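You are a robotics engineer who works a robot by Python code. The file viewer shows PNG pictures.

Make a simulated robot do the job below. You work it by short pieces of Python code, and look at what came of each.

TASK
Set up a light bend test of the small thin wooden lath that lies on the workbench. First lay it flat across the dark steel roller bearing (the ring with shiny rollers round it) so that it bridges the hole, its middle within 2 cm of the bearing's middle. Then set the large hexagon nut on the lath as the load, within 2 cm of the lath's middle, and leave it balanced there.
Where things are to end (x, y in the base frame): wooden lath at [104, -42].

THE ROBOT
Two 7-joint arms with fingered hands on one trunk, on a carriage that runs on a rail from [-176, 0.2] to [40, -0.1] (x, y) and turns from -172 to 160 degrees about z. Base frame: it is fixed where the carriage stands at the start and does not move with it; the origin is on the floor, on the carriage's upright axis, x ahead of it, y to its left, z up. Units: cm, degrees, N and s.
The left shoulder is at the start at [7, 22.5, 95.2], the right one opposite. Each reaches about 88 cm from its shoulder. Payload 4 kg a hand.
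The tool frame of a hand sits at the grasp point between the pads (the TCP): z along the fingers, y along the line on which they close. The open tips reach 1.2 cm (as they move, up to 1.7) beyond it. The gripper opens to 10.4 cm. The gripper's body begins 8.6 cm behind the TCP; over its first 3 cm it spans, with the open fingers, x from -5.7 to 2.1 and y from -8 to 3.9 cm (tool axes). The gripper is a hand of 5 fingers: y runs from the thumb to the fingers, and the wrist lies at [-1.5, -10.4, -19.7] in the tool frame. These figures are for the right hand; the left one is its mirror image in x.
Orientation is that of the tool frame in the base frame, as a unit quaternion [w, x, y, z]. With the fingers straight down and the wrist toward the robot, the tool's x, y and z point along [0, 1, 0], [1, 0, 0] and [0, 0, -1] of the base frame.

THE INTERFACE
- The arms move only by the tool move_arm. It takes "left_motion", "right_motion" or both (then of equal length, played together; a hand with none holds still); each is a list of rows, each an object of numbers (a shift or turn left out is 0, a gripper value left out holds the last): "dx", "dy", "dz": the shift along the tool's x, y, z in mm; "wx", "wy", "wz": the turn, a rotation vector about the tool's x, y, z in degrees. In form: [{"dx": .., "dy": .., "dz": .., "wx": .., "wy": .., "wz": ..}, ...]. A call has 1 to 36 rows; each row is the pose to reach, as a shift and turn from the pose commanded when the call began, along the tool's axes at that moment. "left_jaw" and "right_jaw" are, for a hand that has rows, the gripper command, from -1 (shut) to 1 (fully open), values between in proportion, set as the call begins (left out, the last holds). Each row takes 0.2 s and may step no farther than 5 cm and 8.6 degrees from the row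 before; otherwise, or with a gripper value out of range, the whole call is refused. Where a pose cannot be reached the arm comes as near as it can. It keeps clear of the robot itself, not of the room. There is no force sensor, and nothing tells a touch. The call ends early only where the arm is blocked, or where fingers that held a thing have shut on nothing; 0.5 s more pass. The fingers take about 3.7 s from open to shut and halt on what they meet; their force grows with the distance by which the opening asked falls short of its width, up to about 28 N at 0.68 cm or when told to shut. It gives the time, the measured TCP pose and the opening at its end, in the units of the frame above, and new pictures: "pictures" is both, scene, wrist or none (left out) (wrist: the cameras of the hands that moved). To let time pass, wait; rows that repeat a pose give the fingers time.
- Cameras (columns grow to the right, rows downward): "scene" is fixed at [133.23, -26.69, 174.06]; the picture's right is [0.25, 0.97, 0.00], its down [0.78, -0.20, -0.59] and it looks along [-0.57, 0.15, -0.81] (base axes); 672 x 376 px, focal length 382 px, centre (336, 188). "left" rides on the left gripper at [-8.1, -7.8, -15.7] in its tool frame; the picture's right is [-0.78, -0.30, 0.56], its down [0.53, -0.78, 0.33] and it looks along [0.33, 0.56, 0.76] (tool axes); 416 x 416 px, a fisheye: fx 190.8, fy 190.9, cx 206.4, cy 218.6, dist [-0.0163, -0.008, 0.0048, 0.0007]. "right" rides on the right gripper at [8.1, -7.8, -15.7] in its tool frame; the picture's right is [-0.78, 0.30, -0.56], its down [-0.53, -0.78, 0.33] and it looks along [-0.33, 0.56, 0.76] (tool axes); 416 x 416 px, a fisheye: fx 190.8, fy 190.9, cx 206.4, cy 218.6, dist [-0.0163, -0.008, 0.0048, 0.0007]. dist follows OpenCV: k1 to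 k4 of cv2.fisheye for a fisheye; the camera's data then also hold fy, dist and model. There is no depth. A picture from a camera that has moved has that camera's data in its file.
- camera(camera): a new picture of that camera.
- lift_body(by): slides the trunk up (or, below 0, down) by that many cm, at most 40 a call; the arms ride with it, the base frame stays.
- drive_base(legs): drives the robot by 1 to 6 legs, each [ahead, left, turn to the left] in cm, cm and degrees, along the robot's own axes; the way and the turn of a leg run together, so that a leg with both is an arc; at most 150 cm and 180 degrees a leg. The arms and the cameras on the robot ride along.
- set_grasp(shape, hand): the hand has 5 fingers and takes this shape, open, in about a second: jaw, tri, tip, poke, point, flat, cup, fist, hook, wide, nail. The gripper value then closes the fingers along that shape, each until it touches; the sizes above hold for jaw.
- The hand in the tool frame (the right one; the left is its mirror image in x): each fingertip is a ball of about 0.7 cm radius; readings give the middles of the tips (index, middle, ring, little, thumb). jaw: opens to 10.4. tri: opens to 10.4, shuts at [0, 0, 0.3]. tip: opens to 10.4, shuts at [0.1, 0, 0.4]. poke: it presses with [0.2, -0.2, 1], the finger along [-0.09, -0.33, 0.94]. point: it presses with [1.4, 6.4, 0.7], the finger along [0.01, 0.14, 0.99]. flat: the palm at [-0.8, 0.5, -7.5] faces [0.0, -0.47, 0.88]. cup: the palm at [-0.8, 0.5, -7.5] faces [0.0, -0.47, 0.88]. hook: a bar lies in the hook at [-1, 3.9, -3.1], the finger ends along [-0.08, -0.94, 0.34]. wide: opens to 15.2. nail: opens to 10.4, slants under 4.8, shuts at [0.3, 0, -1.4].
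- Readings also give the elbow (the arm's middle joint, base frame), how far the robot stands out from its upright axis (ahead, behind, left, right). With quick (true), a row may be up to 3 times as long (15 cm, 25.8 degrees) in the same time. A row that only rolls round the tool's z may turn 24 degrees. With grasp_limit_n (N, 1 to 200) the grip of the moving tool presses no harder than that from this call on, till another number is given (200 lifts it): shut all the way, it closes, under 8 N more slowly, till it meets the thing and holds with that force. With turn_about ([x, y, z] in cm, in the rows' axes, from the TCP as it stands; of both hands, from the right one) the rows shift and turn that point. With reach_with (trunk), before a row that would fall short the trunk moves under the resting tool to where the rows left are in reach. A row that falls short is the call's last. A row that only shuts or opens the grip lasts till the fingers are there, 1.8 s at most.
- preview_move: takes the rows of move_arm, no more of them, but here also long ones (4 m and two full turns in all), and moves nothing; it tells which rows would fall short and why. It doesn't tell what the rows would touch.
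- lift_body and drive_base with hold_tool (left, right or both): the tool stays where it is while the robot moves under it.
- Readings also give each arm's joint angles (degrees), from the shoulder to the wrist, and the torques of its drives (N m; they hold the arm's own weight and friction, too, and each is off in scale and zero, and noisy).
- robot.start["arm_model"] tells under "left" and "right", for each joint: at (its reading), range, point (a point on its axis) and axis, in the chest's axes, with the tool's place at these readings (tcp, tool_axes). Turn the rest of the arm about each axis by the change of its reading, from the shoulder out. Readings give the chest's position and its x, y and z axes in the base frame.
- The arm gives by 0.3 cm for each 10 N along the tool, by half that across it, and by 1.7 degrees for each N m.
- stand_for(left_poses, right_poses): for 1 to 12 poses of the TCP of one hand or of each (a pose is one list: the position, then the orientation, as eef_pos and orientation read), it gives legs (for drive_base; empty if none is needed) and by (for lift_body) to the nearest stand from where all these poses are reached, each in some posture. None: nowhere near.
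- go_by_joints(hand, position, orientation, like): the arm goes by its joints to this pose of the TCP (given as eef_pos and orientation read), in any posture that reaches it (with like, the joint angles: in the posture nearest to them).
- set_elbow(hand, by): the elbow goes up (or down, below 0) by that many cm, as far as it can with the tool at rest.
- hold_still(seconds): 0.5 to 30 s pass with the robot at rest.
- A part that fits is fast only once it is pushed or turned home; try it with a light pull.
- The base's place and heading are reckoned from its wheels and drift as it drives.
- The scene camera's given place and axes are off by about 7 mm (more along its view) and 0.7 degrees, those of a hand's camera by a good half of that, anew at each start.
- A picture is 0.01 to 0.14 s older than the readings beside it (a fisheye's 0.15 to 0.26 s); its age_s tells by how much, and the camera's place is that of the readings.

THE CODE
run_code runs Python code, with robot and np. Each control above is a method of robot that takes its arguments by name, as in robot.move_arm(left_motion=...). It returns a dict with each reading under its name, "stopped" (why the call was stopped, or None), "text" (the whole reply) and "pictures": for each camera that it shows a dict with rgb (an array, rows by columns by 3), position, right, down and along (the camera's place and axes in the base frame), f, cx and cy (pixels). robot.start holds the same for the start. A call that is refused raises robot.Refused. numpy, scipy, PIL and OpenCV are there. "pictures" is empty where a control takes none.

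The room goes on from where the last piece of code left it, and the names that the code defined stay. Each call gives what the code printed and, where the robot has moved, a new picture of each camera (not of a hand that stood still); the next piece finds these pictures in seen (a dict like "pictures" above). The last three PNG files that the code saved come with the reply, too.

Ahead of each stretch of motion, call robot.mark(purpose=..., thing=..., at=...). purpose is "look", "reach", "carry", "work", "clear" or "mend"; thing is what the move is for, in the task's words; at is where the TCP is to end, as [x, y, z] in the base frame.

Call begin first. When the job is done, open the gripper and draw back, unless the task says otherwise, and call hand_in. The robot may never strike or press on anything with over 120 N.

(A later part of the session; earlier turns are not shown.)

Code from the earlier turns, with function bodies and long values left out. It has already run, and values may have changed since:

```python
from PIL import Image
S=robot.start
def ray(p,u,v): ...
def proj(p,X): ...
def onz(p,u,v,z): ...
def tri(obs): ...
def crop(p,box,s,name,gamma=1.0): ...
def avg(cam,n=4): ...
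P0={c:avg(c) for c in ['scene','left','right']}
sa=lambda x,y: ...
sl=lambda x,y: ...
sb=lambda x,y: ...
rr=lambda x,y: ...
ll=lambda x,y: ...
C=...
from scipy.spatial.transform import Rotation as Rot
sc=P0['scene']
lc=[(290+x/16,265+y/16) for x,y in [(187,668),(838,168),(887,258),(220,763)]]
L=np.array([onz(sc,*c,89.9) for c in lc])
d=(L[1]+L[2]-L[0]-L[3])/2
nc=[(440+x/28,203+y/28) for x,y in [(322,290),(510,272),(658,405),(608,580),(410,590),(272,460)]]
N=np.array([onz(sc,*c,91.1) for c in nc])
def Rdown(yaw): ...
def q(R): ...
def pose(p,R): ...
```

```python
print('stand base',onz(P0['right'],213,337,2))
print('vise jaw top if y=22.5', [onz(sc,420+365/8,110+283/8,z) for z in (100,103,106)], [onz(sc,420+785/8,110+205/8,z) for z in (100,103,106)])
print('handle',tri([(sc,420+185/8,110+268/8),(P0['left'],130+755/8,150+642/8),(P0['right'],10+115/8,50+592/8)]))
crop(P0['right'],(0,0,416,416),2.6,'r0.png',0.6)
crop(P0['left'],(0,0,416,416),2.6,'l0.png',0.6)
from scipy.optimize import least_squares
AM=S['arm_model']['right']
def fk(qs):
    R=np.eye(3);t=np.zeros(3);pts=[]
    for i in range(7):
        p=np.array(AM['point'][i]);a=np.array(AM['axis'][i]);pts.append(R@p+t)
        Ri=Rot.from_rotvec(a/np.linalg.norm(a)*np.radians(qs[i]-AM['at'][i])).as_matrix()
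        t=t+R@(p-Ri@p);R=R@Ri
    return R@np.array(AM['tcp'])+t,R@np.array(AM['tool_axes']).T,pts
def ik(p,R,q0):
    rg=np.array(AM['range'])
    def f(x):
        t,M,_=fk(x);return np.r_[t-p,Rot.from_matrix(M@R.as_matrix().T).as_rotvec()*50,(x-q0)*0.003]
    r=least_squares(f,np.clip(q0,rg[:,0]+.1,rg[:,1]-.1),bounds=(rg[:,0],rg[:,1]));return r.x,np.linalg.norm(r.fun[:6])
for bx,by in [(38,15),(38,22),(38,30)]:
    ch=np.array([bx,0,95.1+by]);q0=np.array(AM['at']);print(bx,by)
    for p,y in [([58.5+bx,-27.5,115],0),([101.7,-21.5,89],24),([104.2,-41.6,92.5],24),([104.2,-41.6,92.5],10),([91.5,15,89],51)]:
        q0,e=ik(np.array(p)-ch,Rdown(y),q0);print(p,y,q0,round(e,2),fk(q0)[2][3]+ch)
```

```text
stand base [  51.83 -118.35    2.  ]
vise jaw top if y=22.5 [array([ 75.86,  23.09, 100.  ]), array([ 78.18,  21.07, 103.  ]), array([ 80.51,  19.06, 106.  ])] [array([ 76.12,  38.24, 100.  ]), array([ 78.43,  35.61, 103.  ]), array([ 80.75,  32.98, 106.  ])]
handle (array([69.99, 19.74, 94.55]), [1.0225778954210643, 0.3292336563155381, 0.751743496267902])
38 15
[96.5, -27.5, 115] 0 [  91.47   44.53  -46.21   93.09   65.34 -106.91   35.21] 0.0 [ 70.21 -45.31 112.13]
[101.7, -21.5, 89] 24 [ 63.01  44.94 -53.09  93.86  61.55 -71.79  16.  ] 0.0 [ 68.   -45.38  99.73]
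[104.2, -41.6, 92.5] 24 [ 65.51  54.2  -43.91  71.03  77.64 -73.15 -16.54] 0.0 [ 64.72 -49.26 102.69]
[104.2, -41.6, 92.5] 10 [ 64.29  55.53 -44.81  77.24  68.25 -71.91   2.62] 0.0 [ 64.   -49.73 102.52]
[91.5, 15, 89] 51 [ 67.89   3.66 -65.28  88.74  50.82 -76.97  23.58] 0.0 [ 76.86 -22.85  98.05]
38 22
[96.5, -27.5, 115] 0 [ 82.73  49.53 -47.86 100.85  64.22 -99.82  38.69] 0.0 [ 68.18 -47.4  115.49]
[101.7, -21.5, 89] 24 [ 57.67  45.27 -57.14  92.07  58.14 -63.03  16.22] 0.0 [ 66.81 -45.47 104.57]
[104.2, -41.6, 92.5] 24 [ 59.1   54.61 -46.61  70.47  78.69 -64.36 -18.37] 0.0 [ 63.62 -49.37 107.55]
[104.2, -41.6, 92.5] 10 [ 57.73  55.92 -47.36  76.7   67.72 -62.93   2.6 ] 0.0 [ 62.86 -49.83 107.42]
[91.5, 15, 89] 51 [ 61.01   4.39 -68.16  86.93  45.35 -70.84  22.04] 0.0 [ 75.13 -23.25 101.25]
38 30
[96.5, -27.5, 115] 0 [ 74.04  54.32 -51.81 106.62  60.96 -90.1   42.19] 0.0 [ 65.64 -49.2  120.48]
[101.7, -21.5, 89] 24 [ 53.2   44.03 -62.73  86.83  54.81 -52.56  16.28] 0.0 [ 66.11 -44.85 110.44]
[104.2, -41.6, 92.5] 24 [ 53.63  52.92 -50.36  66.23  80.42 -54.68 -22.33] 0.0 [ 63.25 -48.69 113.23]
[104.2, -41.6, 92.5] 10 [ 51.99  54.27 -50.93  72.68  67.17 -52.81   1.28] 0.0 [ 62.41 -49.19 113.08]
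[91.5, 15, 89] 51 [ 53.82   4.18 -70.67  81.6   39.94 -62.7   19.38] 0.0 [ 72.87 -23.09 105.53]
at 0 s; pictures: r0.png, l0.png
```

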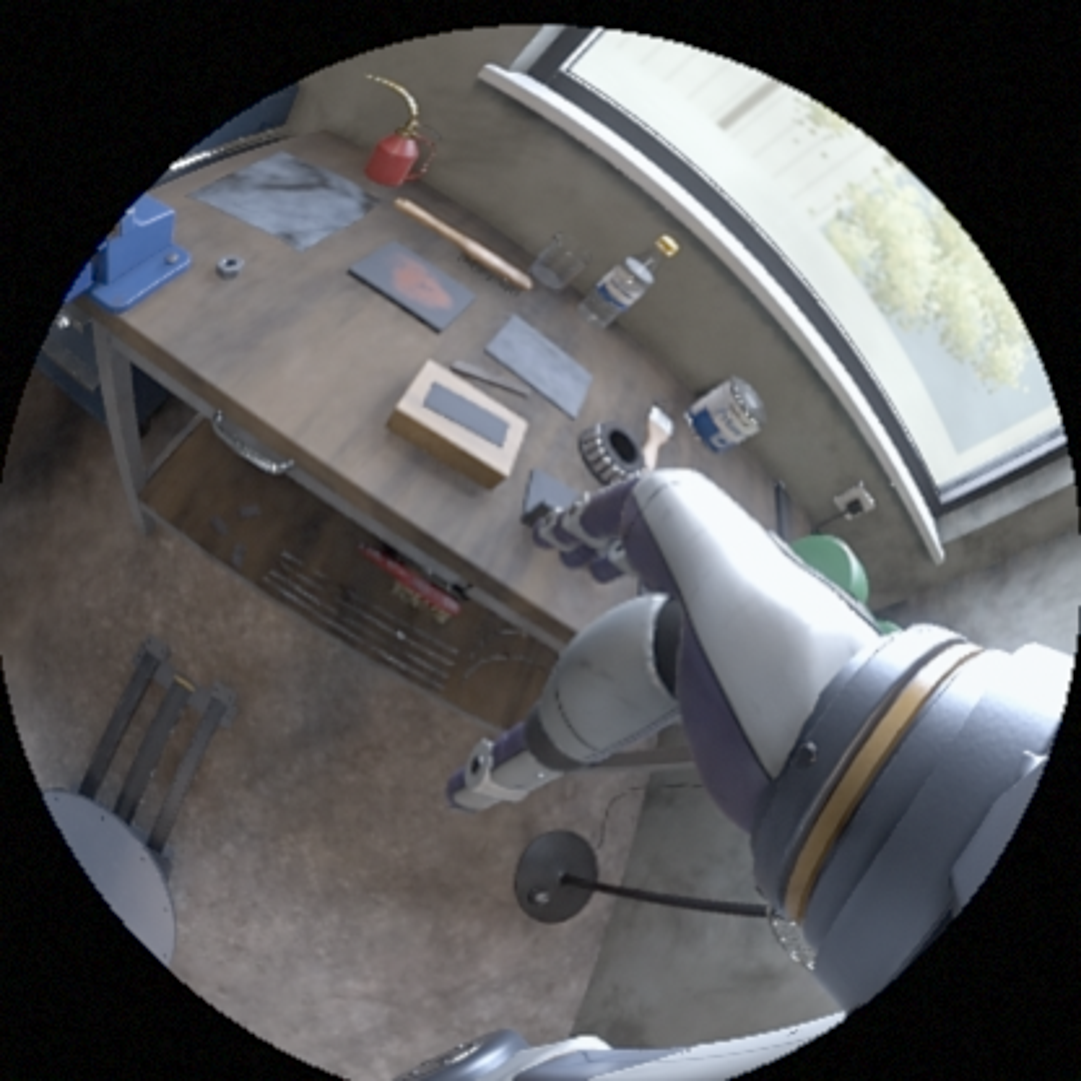

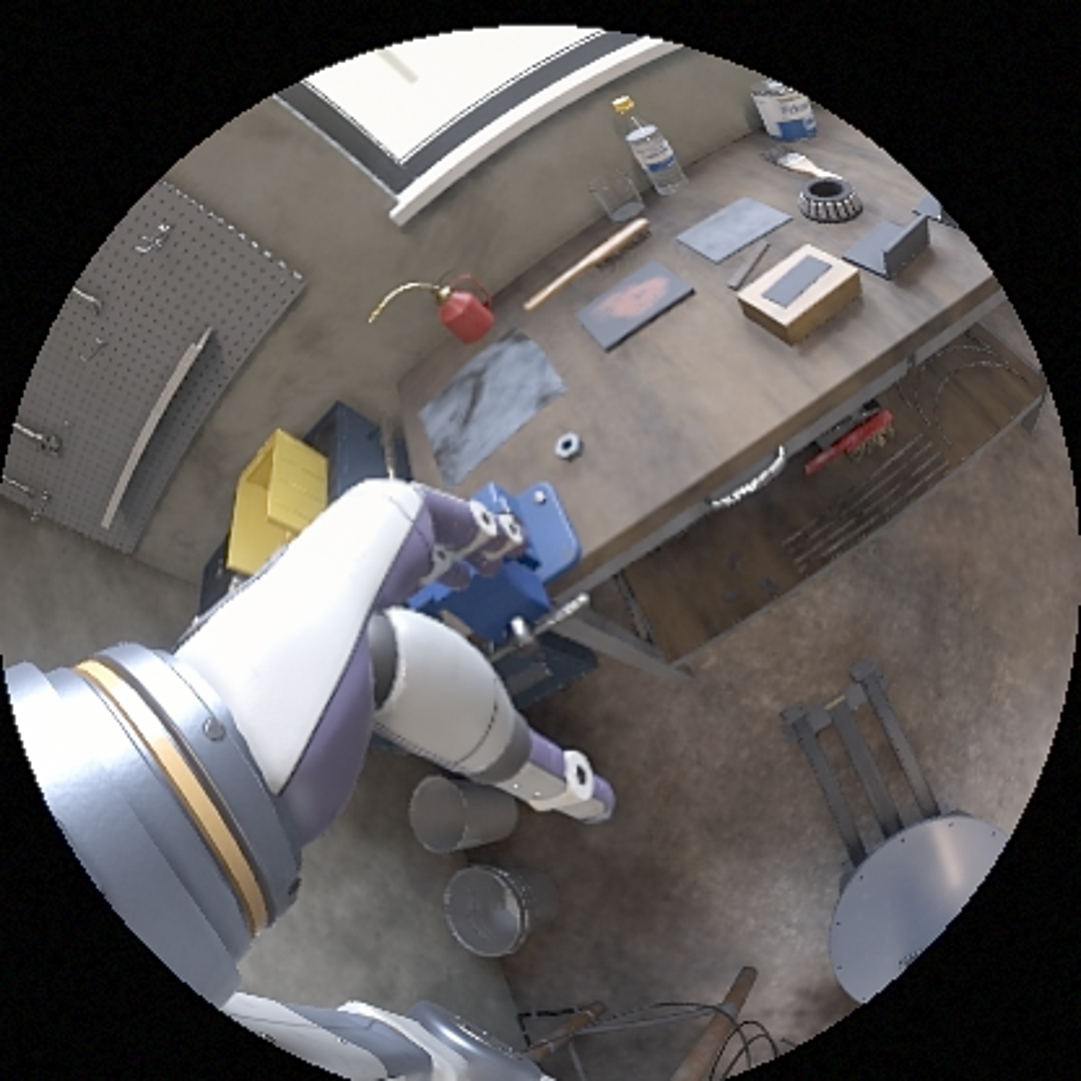

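```python
robot.mark(purpose='reach',thing='wooden lath',at=[101.7,-21.6,89.5])
r=robot.lift_body(by=25,hold_tool='right');print(r['stopped'],r['right_eef_pos'],r['left_eef_pos'],r['right_elbow'])
P1={c:avg(c) for c in ['scene','left','right']}
if not r['stopped']:
    r=robot.drive_base(legs=[[37,0,0]]);print(r['text'])
    P2={c:avg(c) for c in ['scene','left','right']}
```

```text
None [58.64, -27.22, 115.04] [55.1, 13.57, 143.17] [29.5, -47.92, 116.7]
time: 6.8
left_eef_pos: [91.98, 13.43, 143.34]
left_orientation: [0.001, 0.708, 0.706, 0.0]
left_opening: 10.37
left_shape: jaw
left_fingertips: [[-0.62, 5.75, 0.23], [1.15, 5.87, 0.32], [2.87, 5.95, 0.0], [4.37, 5.73, -1.88], [0.03, -5.86, 0.23]]
left_joint angles: [122.4, 20.2, -58.3, 66.2, 72.6, -115.3, 40.8]
left_joint torques: [21.03, 0.71, 5.25, -0.49, -0.62, 0.66, 0.19]
left_elbow: [70.83, 32.72, 138.25]
right_eef_pos: [95.41, -27.53, 115.4]
right_orientation: [0.001, 0.708, 0.707, 0.001]
right_opening: 10.38
right_shape: jaw
right_fingertips: [[0.6, 5.76, 0.24], [-1.11, 5.93, 0.34], [-2.78, 5.88, -0.06], [-4.26, 5.79, -1.87], [0.02, -5.86, 0.19]]
right_joint angles: [77.8, 50.1, -46.5, 103.1, 61.9, -97.9, 39.3]
right_joint torques: [15.09, 0.49, 6.69, -1.08, -0.37, 0.61, 0.39]
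right_elbow: [66.4, -47.54, 116.84]
trunk travel left (down, up): [-69.7, 24.3]
robot x, y, heading: [36.96, -0.22, 0.0]
stands out: [66.0, 235.1, 40.8, 55.7]
chest position: [36.87, -0.01, 120.11]
chest axes: [[1.0, -0.0015, 0.0018], [0.0015, 1.0, 0.0], [-0.0018, 0.0, 1.0]]
at 7 s; pictures: scene, right, left
```

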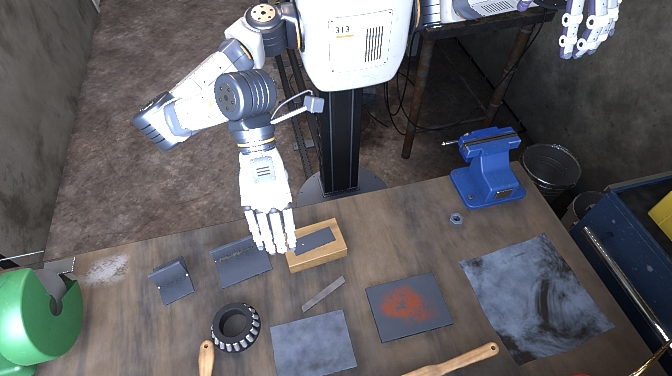

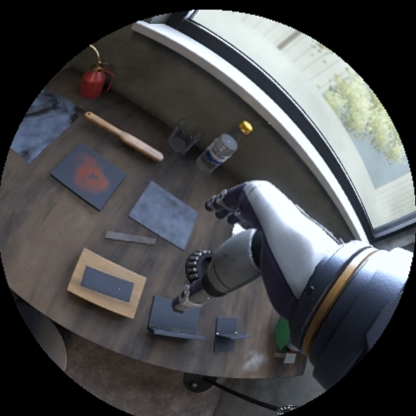

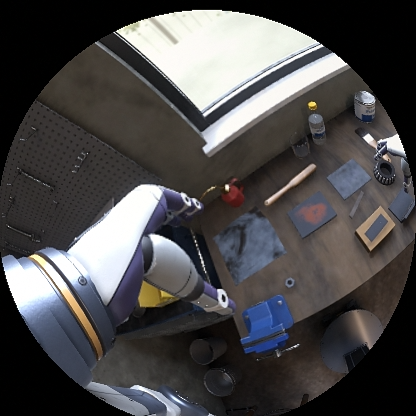

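```python
from PIL import ImageDraw
def over(p,box,s,name,pts=(),lines=(),gamma=0.7):
    a=(255*(np.clip(p['rgb'],0,255)/255.)**gamma).astype(np.uint8)
    im=Image.fromarray(a).crop(box).resize((int((box[2]-box[0])*s),int((box[3]-box[1])*s)),Image.BICUBIC);D=ImageDraw.Draw(im)
    f=lambda X:tuple((proj(p,X)-box[:2])*s)
    for X in pts:
        u,v=f(X);D.ellipse([u-3,v-3,u+3,v+3],outline='red')
    for Ls in lines: D.line([f(X) for X in Ls],fill='lime')
    im.save(name)
over(P2['right'],(40,130,230,330),6,'r0.png',pts=L)
over(P2['left'],(250,130,410,310),6,'l0.png',pts=L)
```

```text
at 7 s; pictures: r0.png, l0.png
```

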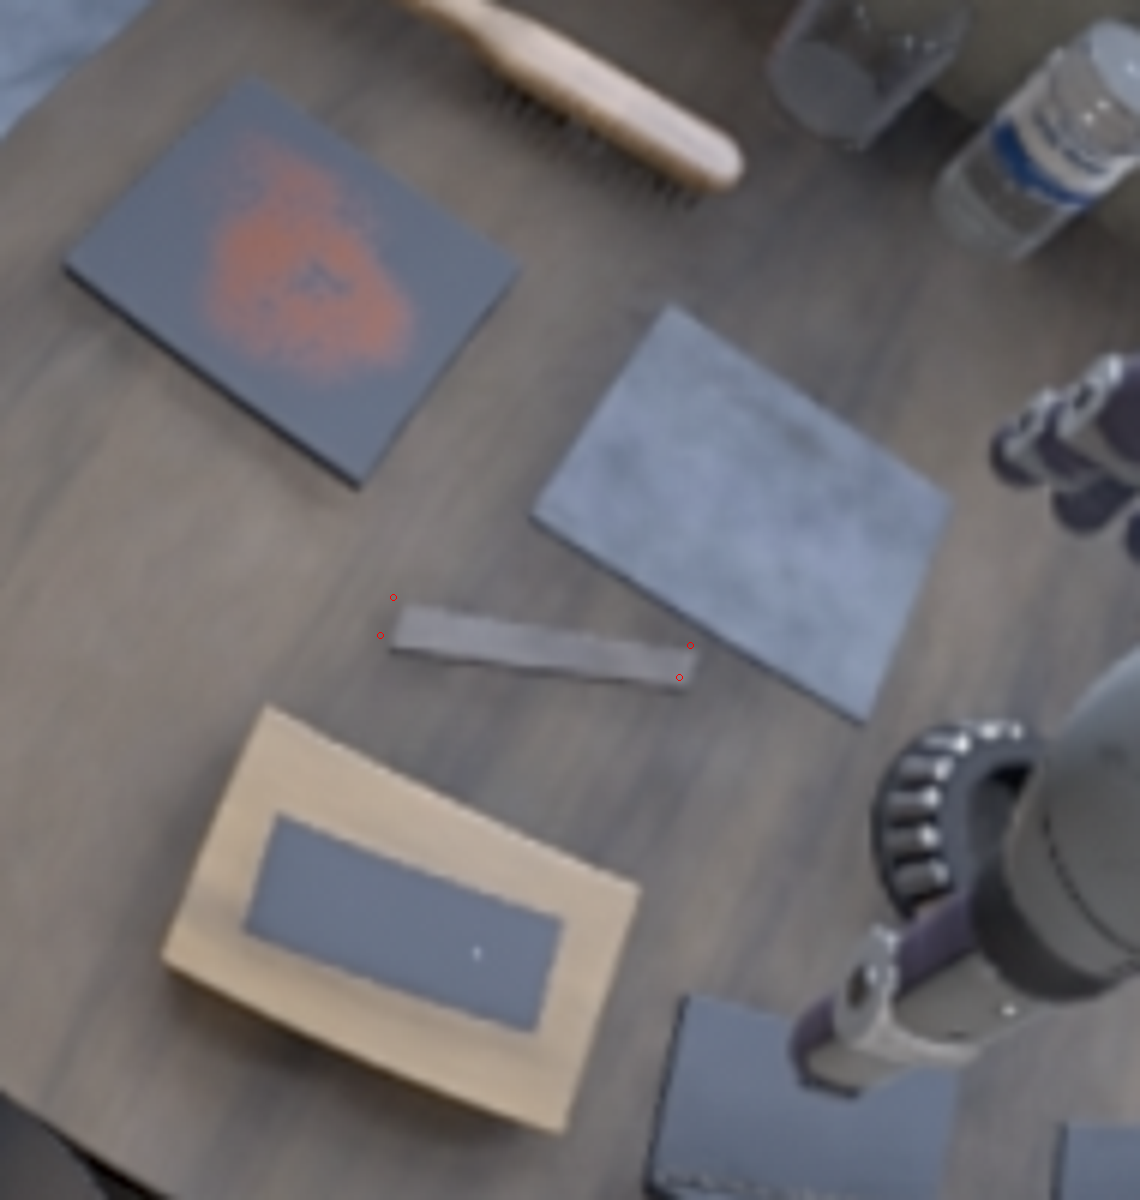

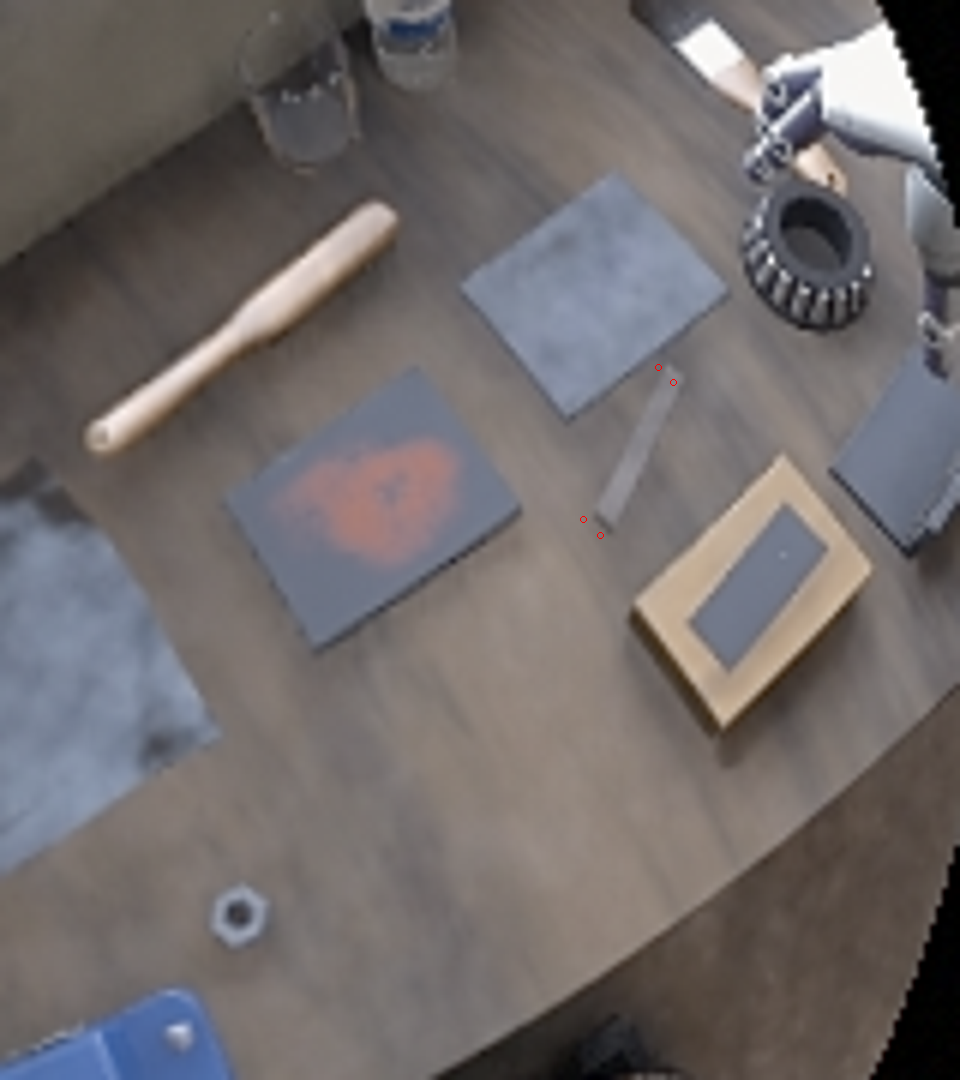

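```python
from scipy.spatial.transform import Slerp
from scipy.interpolate import PchipInterpolator
def cur(r):
    w,x,y,z=r['right_orientation'];return np.array(r['right_eef_pos'],float),Rot.from_quat([x,y,z,w])
def torows(p0,R0,poses):
    out=[]
    for p,R in poses:
        d=R0.inv().apply(np.array(p)-p0)*10;w=(R0.inv()*R).as_rotvec(degrees=True)
        out.append(dict(zip(['dx','dy','dz','wx','wy','wz'],map(float,np.r_[d,w]))))
    return out
def path(p0,R0,wps,R1,step=2.5,astep=5,nmin=2):
    P=np.array([p0]+[np.array(w,float) for w in wps]);s=np.r_[0,np.cumsum(np.linalg.norm(np.diff(P,axis=0),axis=1)+1e-6)]
    f=PchipInterpolator(s/s[-1],P);ang=np.degrees((R0.inv()*R1).magnitude())
    n=int(min(36,max(nmin,np.ceil(1.5*s[-1]/step),np.ceil(1.5*ang/astep))))
    t=np.arange(1,n+1)/n;u=3*t**2-2*t**3;SL=Slerp([0,1],Rot.concatenate([R0,R1]))
    return [(f(a),SL(min(a,1))) for a in u]
def show(r): print(r['stopped'],'t',r['time'],'pos',r['right_eef_pos'],'q',r['right_orientation'],'open',r['right_opening'],'\n tips',r['right_fingertips'],'\n q',r['right_joint angles'],'tau',r['right_joint torques'],'elbow',r['right_elbow'],'chest',r['chest position'])
def go(wps,R1,step=2.5,astep=5,nmin=2,**kw):
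    global r,CMD
    p0,R0=CMD
    rows=torows(p0,R0,path(p0,R0,wps,R1,step,astep,nmin))
    r=robot.move_arm(right_motion=rows,**kw);show(r)
    CMD=(np.array(wps[-1],float),R1) if not r['stopped'] else cur(r)
    p,R=cur(r);print(' err',p-CMD[0],(R*CMD[1].inv()).as_rotvec(degrees=True))
    return r
jaw=lambda o:o/10.4*2-1
R2=r
robot.mark(purpose='reach',thing='wooden lath',at=[101.6,-22.1,89.5])
r=robot.set_grasp(shape='nail',hand='right');show(r)
CMD=cur(r)
go([[101.7,-22.2,96.5]],Rdown(24),right_jaw=jaw(2.6))
R3=r;P3={c:avg(c) for c in ['scene','left','right']}
over(P3['right'],(60,130,300,370),4.5,'r0.png',pts=L)
```

```text
None t 7.7 pos [95.79, -27.54, 115.09] q [0.0, 0.708, 0.707, 0.001] open 10.35 
 tips [[-0.04, 5.85, 0.29], [-0.87, -0.33, -4.56], [-2.45, -0.71, -5.29], [-3.61, -0.84, -5.66], [0.02, -5.86, 0.19]] 
 q [77.8, 50.1, -46.5, 103.1, 61.9, -97.9, 39.3] tau [15.67, 0.36, 6.21, -0.92, -0.26, 0.37, 0.33] elbow [66.78, -47.94, 117.12] chest [37.15, 0.01, 120.25]
None t 10.7 pos [101.65, -22.15, 96.59] q [0.002, 0.546, 0.838, -0.002] open 2.66 
 tips [[0.17, 1.98, -1.41], [-0.92, -0.42, -4.68], [-2.52, -0.72, -5.64], [-3.66, -0.9, -6.23], [0.22, -2.08, -1.46]] 
 q [60.6, 44.2, -52.9, 91.3, 60.0, -69.2, 14.0] tau [16.12, 1.64, 6.55, 1.58, -0.07, 0.64, 0.23] elbow [67.0, -45.24, 108.62] chest [37.12, 0.01, 120.25]
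 err [-0.05  0.05  0.09] [-0.32 -0.07 -0.17]
at 11 s; pictures: scene, right, left, r0.png
```

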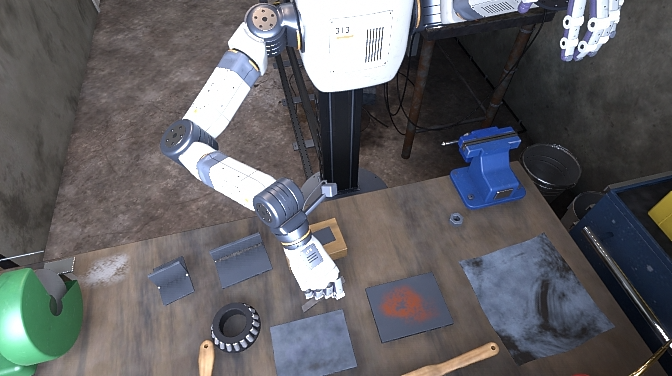

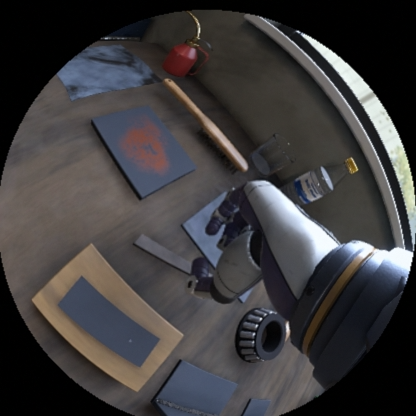

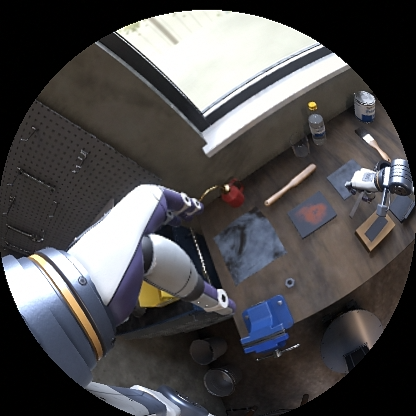

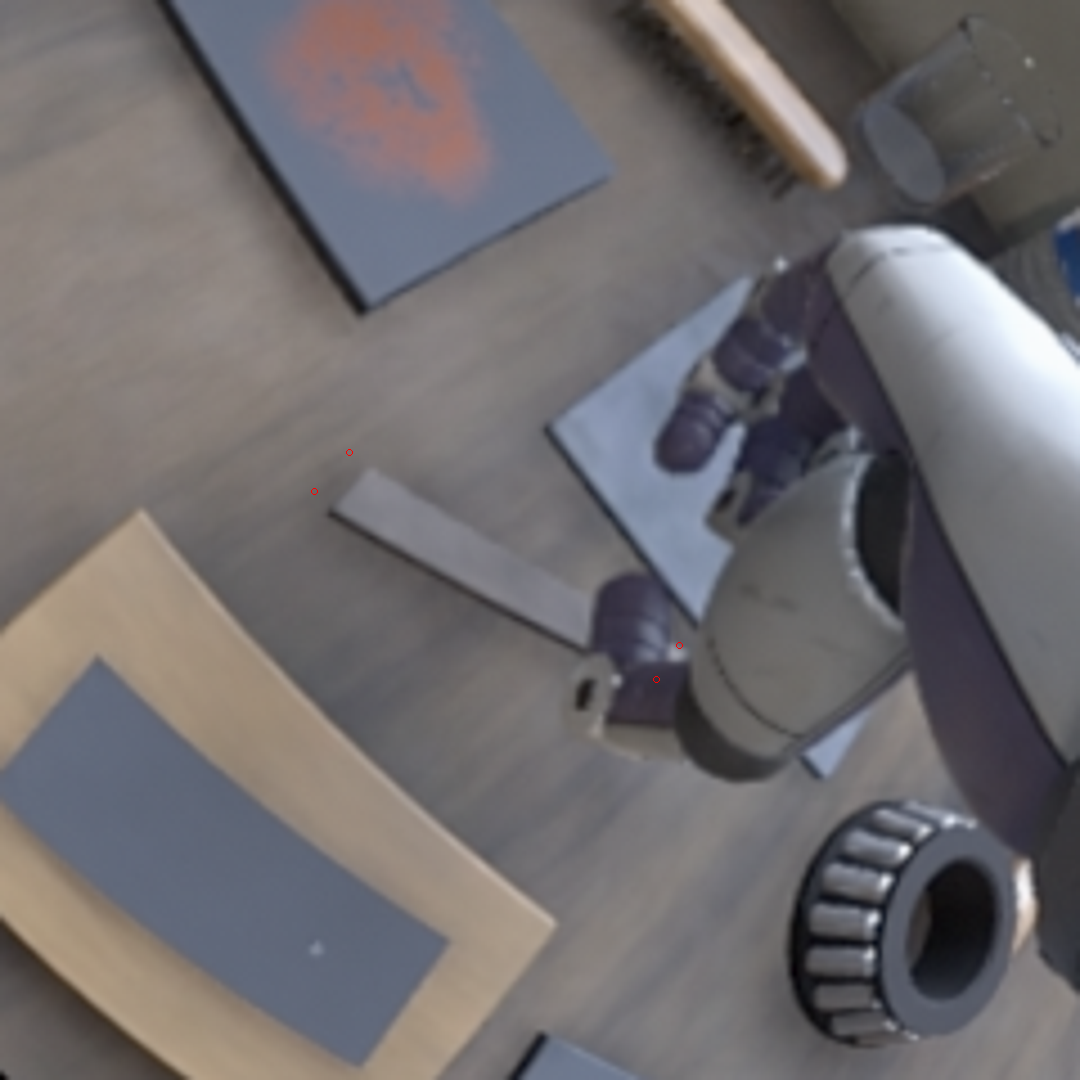

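```python
V={'s':(P0['scene'],'scene',0),'r0':(P0['right'],'right',1),'l0':(P0['left'],'left',1),'r2':(P2['right'],'right',0),'l2':(P2['left'],'left',0),'r3':(P3['right'],'right',0)}
O=[]
for k,(s,r_,l) in C.items(): O+=[('s',k,*s),('r0',k,*r_),('l0',k,*l)]
def add(v,org,s,**kw):
    for k,(x,y) in kw.items(): O.append((v,k,org[0]+x/s,org[1]+y/s))
add('r0',(70,70),6,plFR=(950,452),spFL=(581,461),spFR=(757,560),spNR=(738,611),spNL=(556,517));add('l0',(190,50),6,plFR=(580,154),spFL=(618,380),spFR=(727,287),spNR=(783,313),spNL=(674,410))
add('s',(180,200),6,spot=(738,267),spNR=(661,251),spNL=(896,158),spFL=(936,238),spFR=(698,336))
for i,c in enumerate(lc):O.append(('s','L%d'%i,*c))
add('r2',(40,130),6,blkFL=(268,704),blkFR=(641,886),blkNR=(562,1134),blkNL=(162,956),plNL=(531,512),plFL=(670,303),plFR=(953,497),plNR=(865,720),ruNL=(66,262),ruFL=(247,73),ruFR=(522,268),ruNR=(360,481),L1=(389,647),L2=(404,604),L3=(700,652),L0=(688,685),spFL=(279,813),spFR=(565,921),spNR=(533,1033),spNL=(243,929),spot=(477,953))
add('l2',(250,130),6,blkFL=(633,605),blkFR=(783,455),blkNR=(873,568),blkNL=(724,728),plNL=(567,418),plFL=(460,288),plFR=(613,173),plNR=(729,290),ruNL=(317,648),ruFL=(224,500),ruFR=(415,367),ruNR=(521,507),cloth=(220,737),nut=(239,914),brg=(815,230),spot=(784,554))
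add('r3',(60,130),4.5,blkFL=(141,508),blkFR=(556,923),plNL=(550,427),plNR=(824,776),ruNR=(368,305),ruFR=(615,172),L1=(333,508),L2=(371,467),spot=(317,948),spFL=(98,656),spFR=(451,940),spNR=(361,1067),brg=(953,929))
def adj(p,m,e=np.zeros(6)):
    M=np.array([p['right'],p['down'],p['along']]).T;o=dict(p)
    M2=Rot.from_rotvec(e[3:],degrees=True).as_matrix()@M@Rot.from_rotvec(m[3:6],degrees=True).as_matrix()
    o['position']=p['position']+M@m[:3]+e[:3];o['right'],o['down'],o['along']=M2.T
    if len(m)>6:
        o['f']=p['f']*(1+m[6]/100)
        if 'fy' in p:o['fy']=p['fy']*(1+m[6]/100)
    return o
def BA(fs=0.3):
    global MT,PT,VV
    names=sorted({o[1] for o in O});vs=list(V);cams=['scene','right','left']
    X0=np.array([tri([(V[o[0]][0],o[2],o[3]) for o in O if o[1]==n])[0] for n in names])
    sig=np.r_[[.5,.5,.8,.5,.5,.5,fs],[.25,.25,.4,.3,.3,.3,fs]*2,[.3,.1,.01,.01,.01,.2],[.06,.06,.06,.12,.12,.12]*len(vs)]
    def unpack(x):
        mt={c:x[7*i:7*i+7] for i,c in enumerate(cams)};dr=x[21:27]
        vv={v:adj(V[v][0],mt[V[v][1]],x[27+6*i:33+6*i]+dr*V[v][2]) for i,v in enumerate(vs)}
        return mt,vv,dict(zip(names,x[len(sig):].reshape(-1,3)))
    def f(x):
        mt,vv,pt=unpack(x)
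        return np.r_[np.concatenate([(proj(vv[v],pt[k])-[a,b])/0.35 for v,k,a,b in O]),x[:len(sig)]/sig]
    s=least_squares(f,np.r_[np.zeros(len(sig)),X0.ravel()]);MT,VV,PT=unpack(s.x)
    sd=np.sqrt(np.diag(np.linalg.inv(s.jac.T@s.jac)))[len(sig):].reshape(-1,3)
    print('rms',np.sqrt(np.mean(s.fun[:2*len(O)]**2))*.35,MT,'drift',s.x[21:27])
    for n,d in zip(names,sd):print(n,PT[n],d)
BA()
p,R=cur(R3);tips=[p+R.apply(t) for t in R3['right_fingertips']]
over(VV['r3'],(120,190,250,310),9,'r0.png',pts=tips+[PT['L%d'%i] for i in range(4)])
```

```text
rms 0.23318242499458416 {'scene': array([ 0.47,  0.32,  0.43, -0.18, -0.55, -0.03,  0.11]), 'right': array([ 0.  , -0.1 , -0.13,  0.25,  0.18,  0.17,  0.01]), 'left': array([-0.26,  0.1 ,  0.38,  0.19, -0.15, -0.03, -0.08])} drift [-0.7   0.03  0.    0.    0.    0.01]
L0 [103.83 -27.37  89.79] [0.23 0.22 0.36]
L1 [ 98.92 -16.74  89.71] [0.22 0.2  0.34]
L2 [100.51 -16.44  89.93] [0.22 0.2  0.34]
L3 [105.26 -27.19  89.88] [0.23 0.22 0.36]
blkFL [ 94.   -14.31  92.92] [0.2  0.19 0.31]
blkFR [ 95.26 -28.27  92.73] [0.22 0.21 0.32]
blkNL [ 85.06 -15.08  92.78] [0.2  0.19 0.32]
blkNR [ 86.29 -29.08  92.76] [0.22 0.21 0.32]
brg [104.58 -41.92  92.54] [0.24 0.25 0.33]
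cloth [102.31  11.27  89.26] [0.23 0.22 0.33]
nut [91.68 14.89 90.72] [0.22 0.22 0.33]
plFL [118.46 -18.77  89.69] [0.26 0.22 0.34]
plFR [118.8  -34.79  89.34] [0.33 0.27 0.41]
plNL [106.53 -18.71  89.52] [0.23 0.2  0.33]
plNR [106.54 -34.77  89.5 ] [0.24 0.23 0.34]
ruFL [115.42   3.52  90.25] [0.25 0.22 0.33]
ruFR [115.27 -12.46  90.24] [0.24 0.21 0.32]
ruNL [103.47   3.51  90.21] [0.22 0.21 0.32]
ruNR [103.38 -12.43  90.15] [0.22 0.2  0.32]
spFL [ 91.21 -16.37  93.12] [0.2  0.19 0.31]
spFR [ 92.99 -26.33  93.02] [0.21 0.2  0.32]
spNL [ 87.29 -17.06  93.02] [0.21 0.19 0.32]
spNR [ 89.05 -26.94  93.1 ] [0.21 0.2  0.32]
spot [ 90.58 -24.17  93.1 ] [0.21 0.2  0.34]
at 11 s; pictures: r0.png
```

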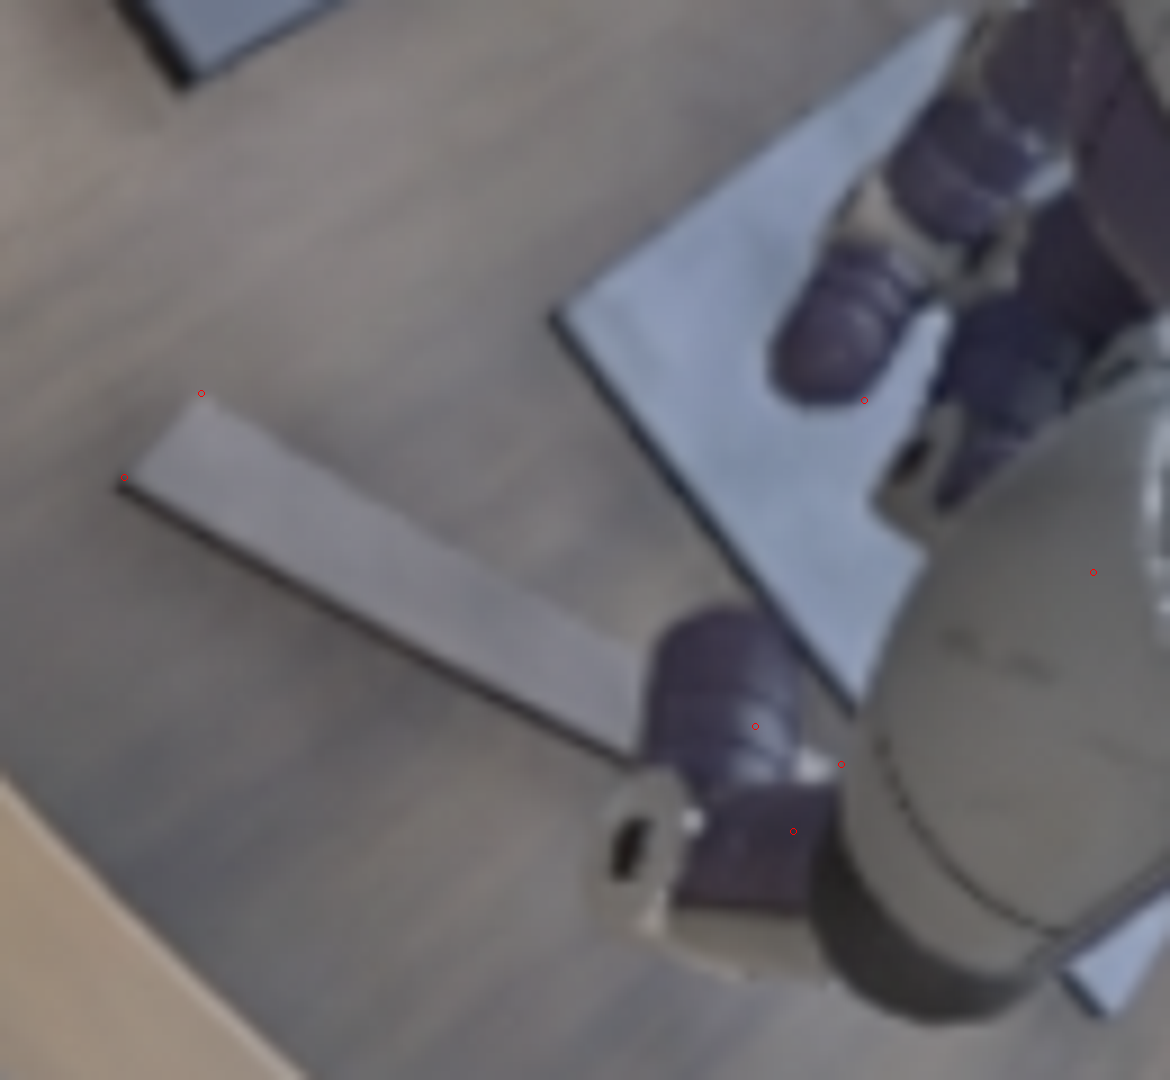

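```python
for RR,PP in [(S,P0),(R2,P2),(R3,P3)]:
    p,R=cur(RR);c=PP['right'];print(R.inv().apply(c['position']-p),R.inv().apply(c['right']),R.inv().apply(c['along']))
p,R=cur(R2);tips2=[p+R.apply(t) for t in R2['right_fingertips']]
def ball(cam,X,rad=0.7):
    d=X-cam['position'];d/=np.linalg.norm(d);a=np.cross(d,[0,0,1.]);a/=np.linalg.norm(a);b=np.cross(d,a)
    return [X+rad*(a*np.cos(t)+b*np.sin(t)) for t in np.linspace(0,2*np.pi,30)]
over(P2['right'],(155,170,275,330),7,'r0.png',pts=tips2,lines=[ball(P2['right'],t) for t in tips2],gamma=.55)
over(VV['s'],(225,195,315,270),12,'s_a.png')
s2=dict(VV['s']);s2['rgb']=P2['scene']['rgb']
over(s2,(225,195,315,270),12,'s_a.png',pts=tips2,lines=[ball(s2,t) for t in tips2],gamma=1.3)
s3=dict(VV['s']);s3['rgb']=P3['scene']['rgb']
over(s3,(285,255,360,325),13,'s_b.png',pts=tips,lines=[ball(s3,tips[i]) for i in (0,4)],gamma=1.2)
```

```text
[  8.22  -7.59 -15.76] [-0.77  0.3  -0.56] [-0.33  0.55  0.76]
[  8.3   -7.74 -15.61] [-0.78  0.3  -0.56] [-0.33  0.56  0.76]
[  8.03  -7.7  -15.65] [-0.78  0.3  -0.56] [-0.33  0.56  0.76]
at 11 s; pictures: r0.png, s_a.png, s_b.png
```

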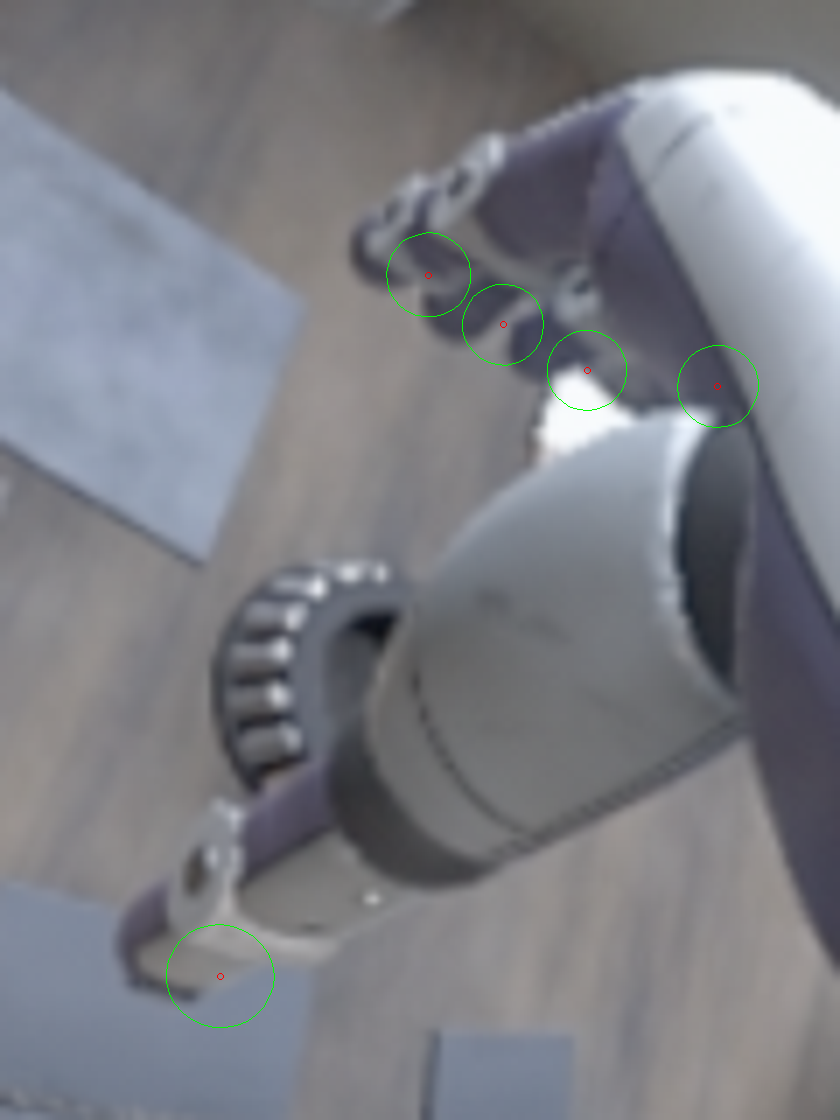

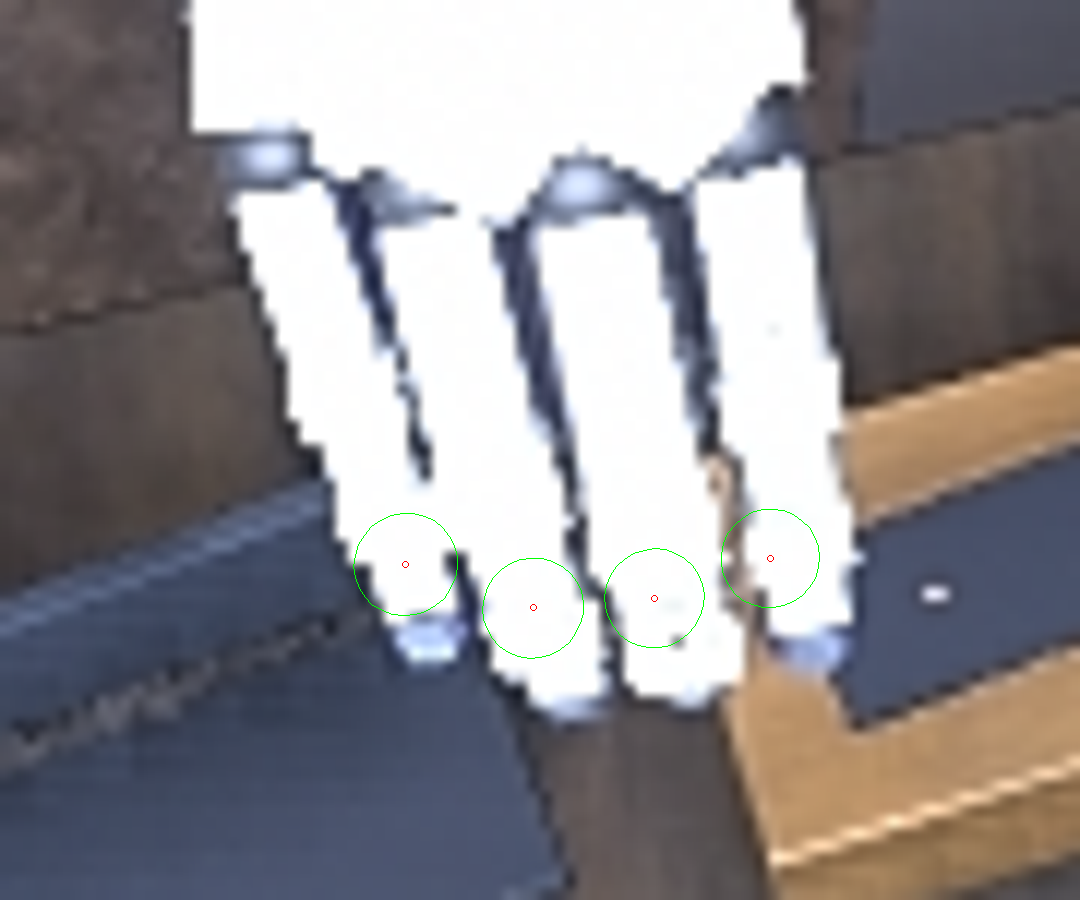

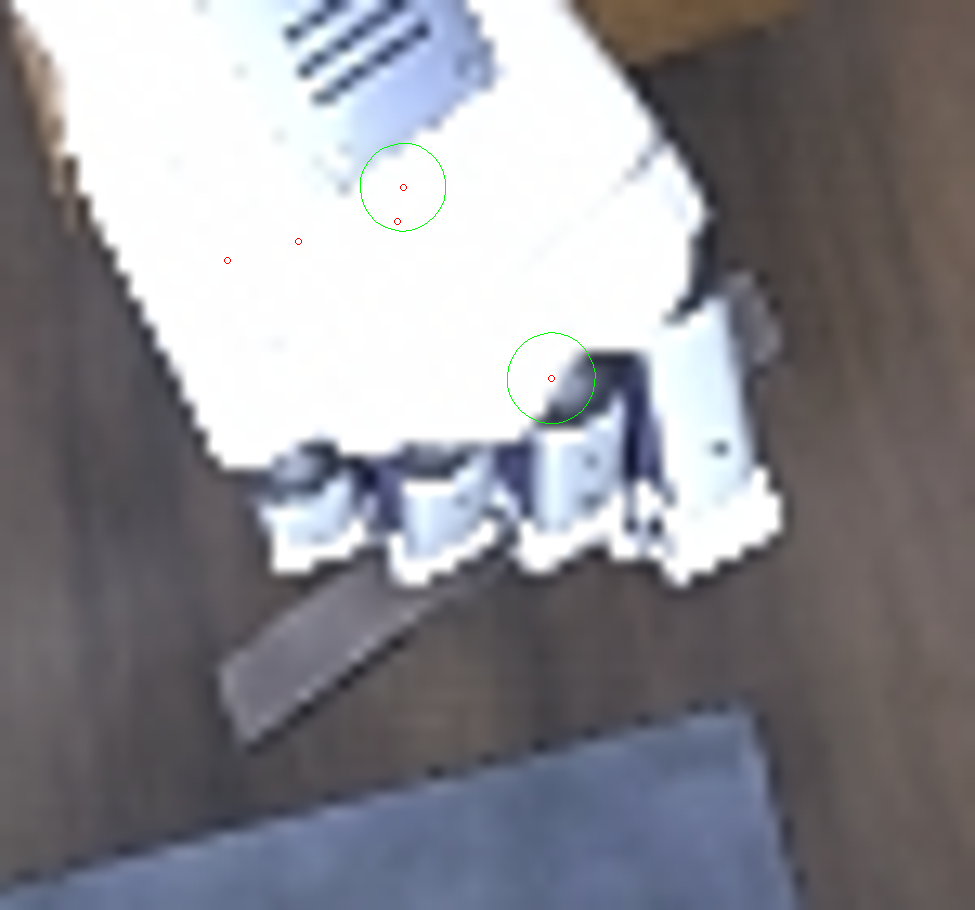

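```python
w,x,y,z=R2['left_orientation'];RL=Rot.from_quat([x,y,z,w]);pl=np.array(R2['left_eef_pos'])
def nomcam(side,rgb):
    s=1 if side=='right' else -1
    c=dict(P2[side]);c['rgb']=rgb;c['position']=np.array([8.1*s,-7.8,-15.7])
    M=np.array([[-0.7755,0.2965*s,-0.5574*s],[-0.5353*s,-0.7767,0.3318],[-0.3346*s,0.5557,0.761]])
    c['right'],c['down'],c['along']=M;return c
cl=nomcam('left',P2['left']['rgb']);cr=nomcam('right',P2['right']['rgb'])
tl=np.array(R2['left_fingertips']);tr=np.array(R2['right_fingertips'])
over(cl,(138,170,258,330),7,'l0.png',pts=tl,lines=[ball(cl,t) for t in tl],gamma=.6)
over(cr,(155,170,275,330),7,'r0.png',pts=tr,lines=[ball(cr,t) for t in tr],gamma=.55)
over(VV['l2'],(360,125,416,205),13,'l1.png',pts=tips2,lines=[ball(VV['l2'],t) for t in tips2],gamma=.8)
```

```text
at 11 s; pictures: l0.png, r0.png, l1.png
```

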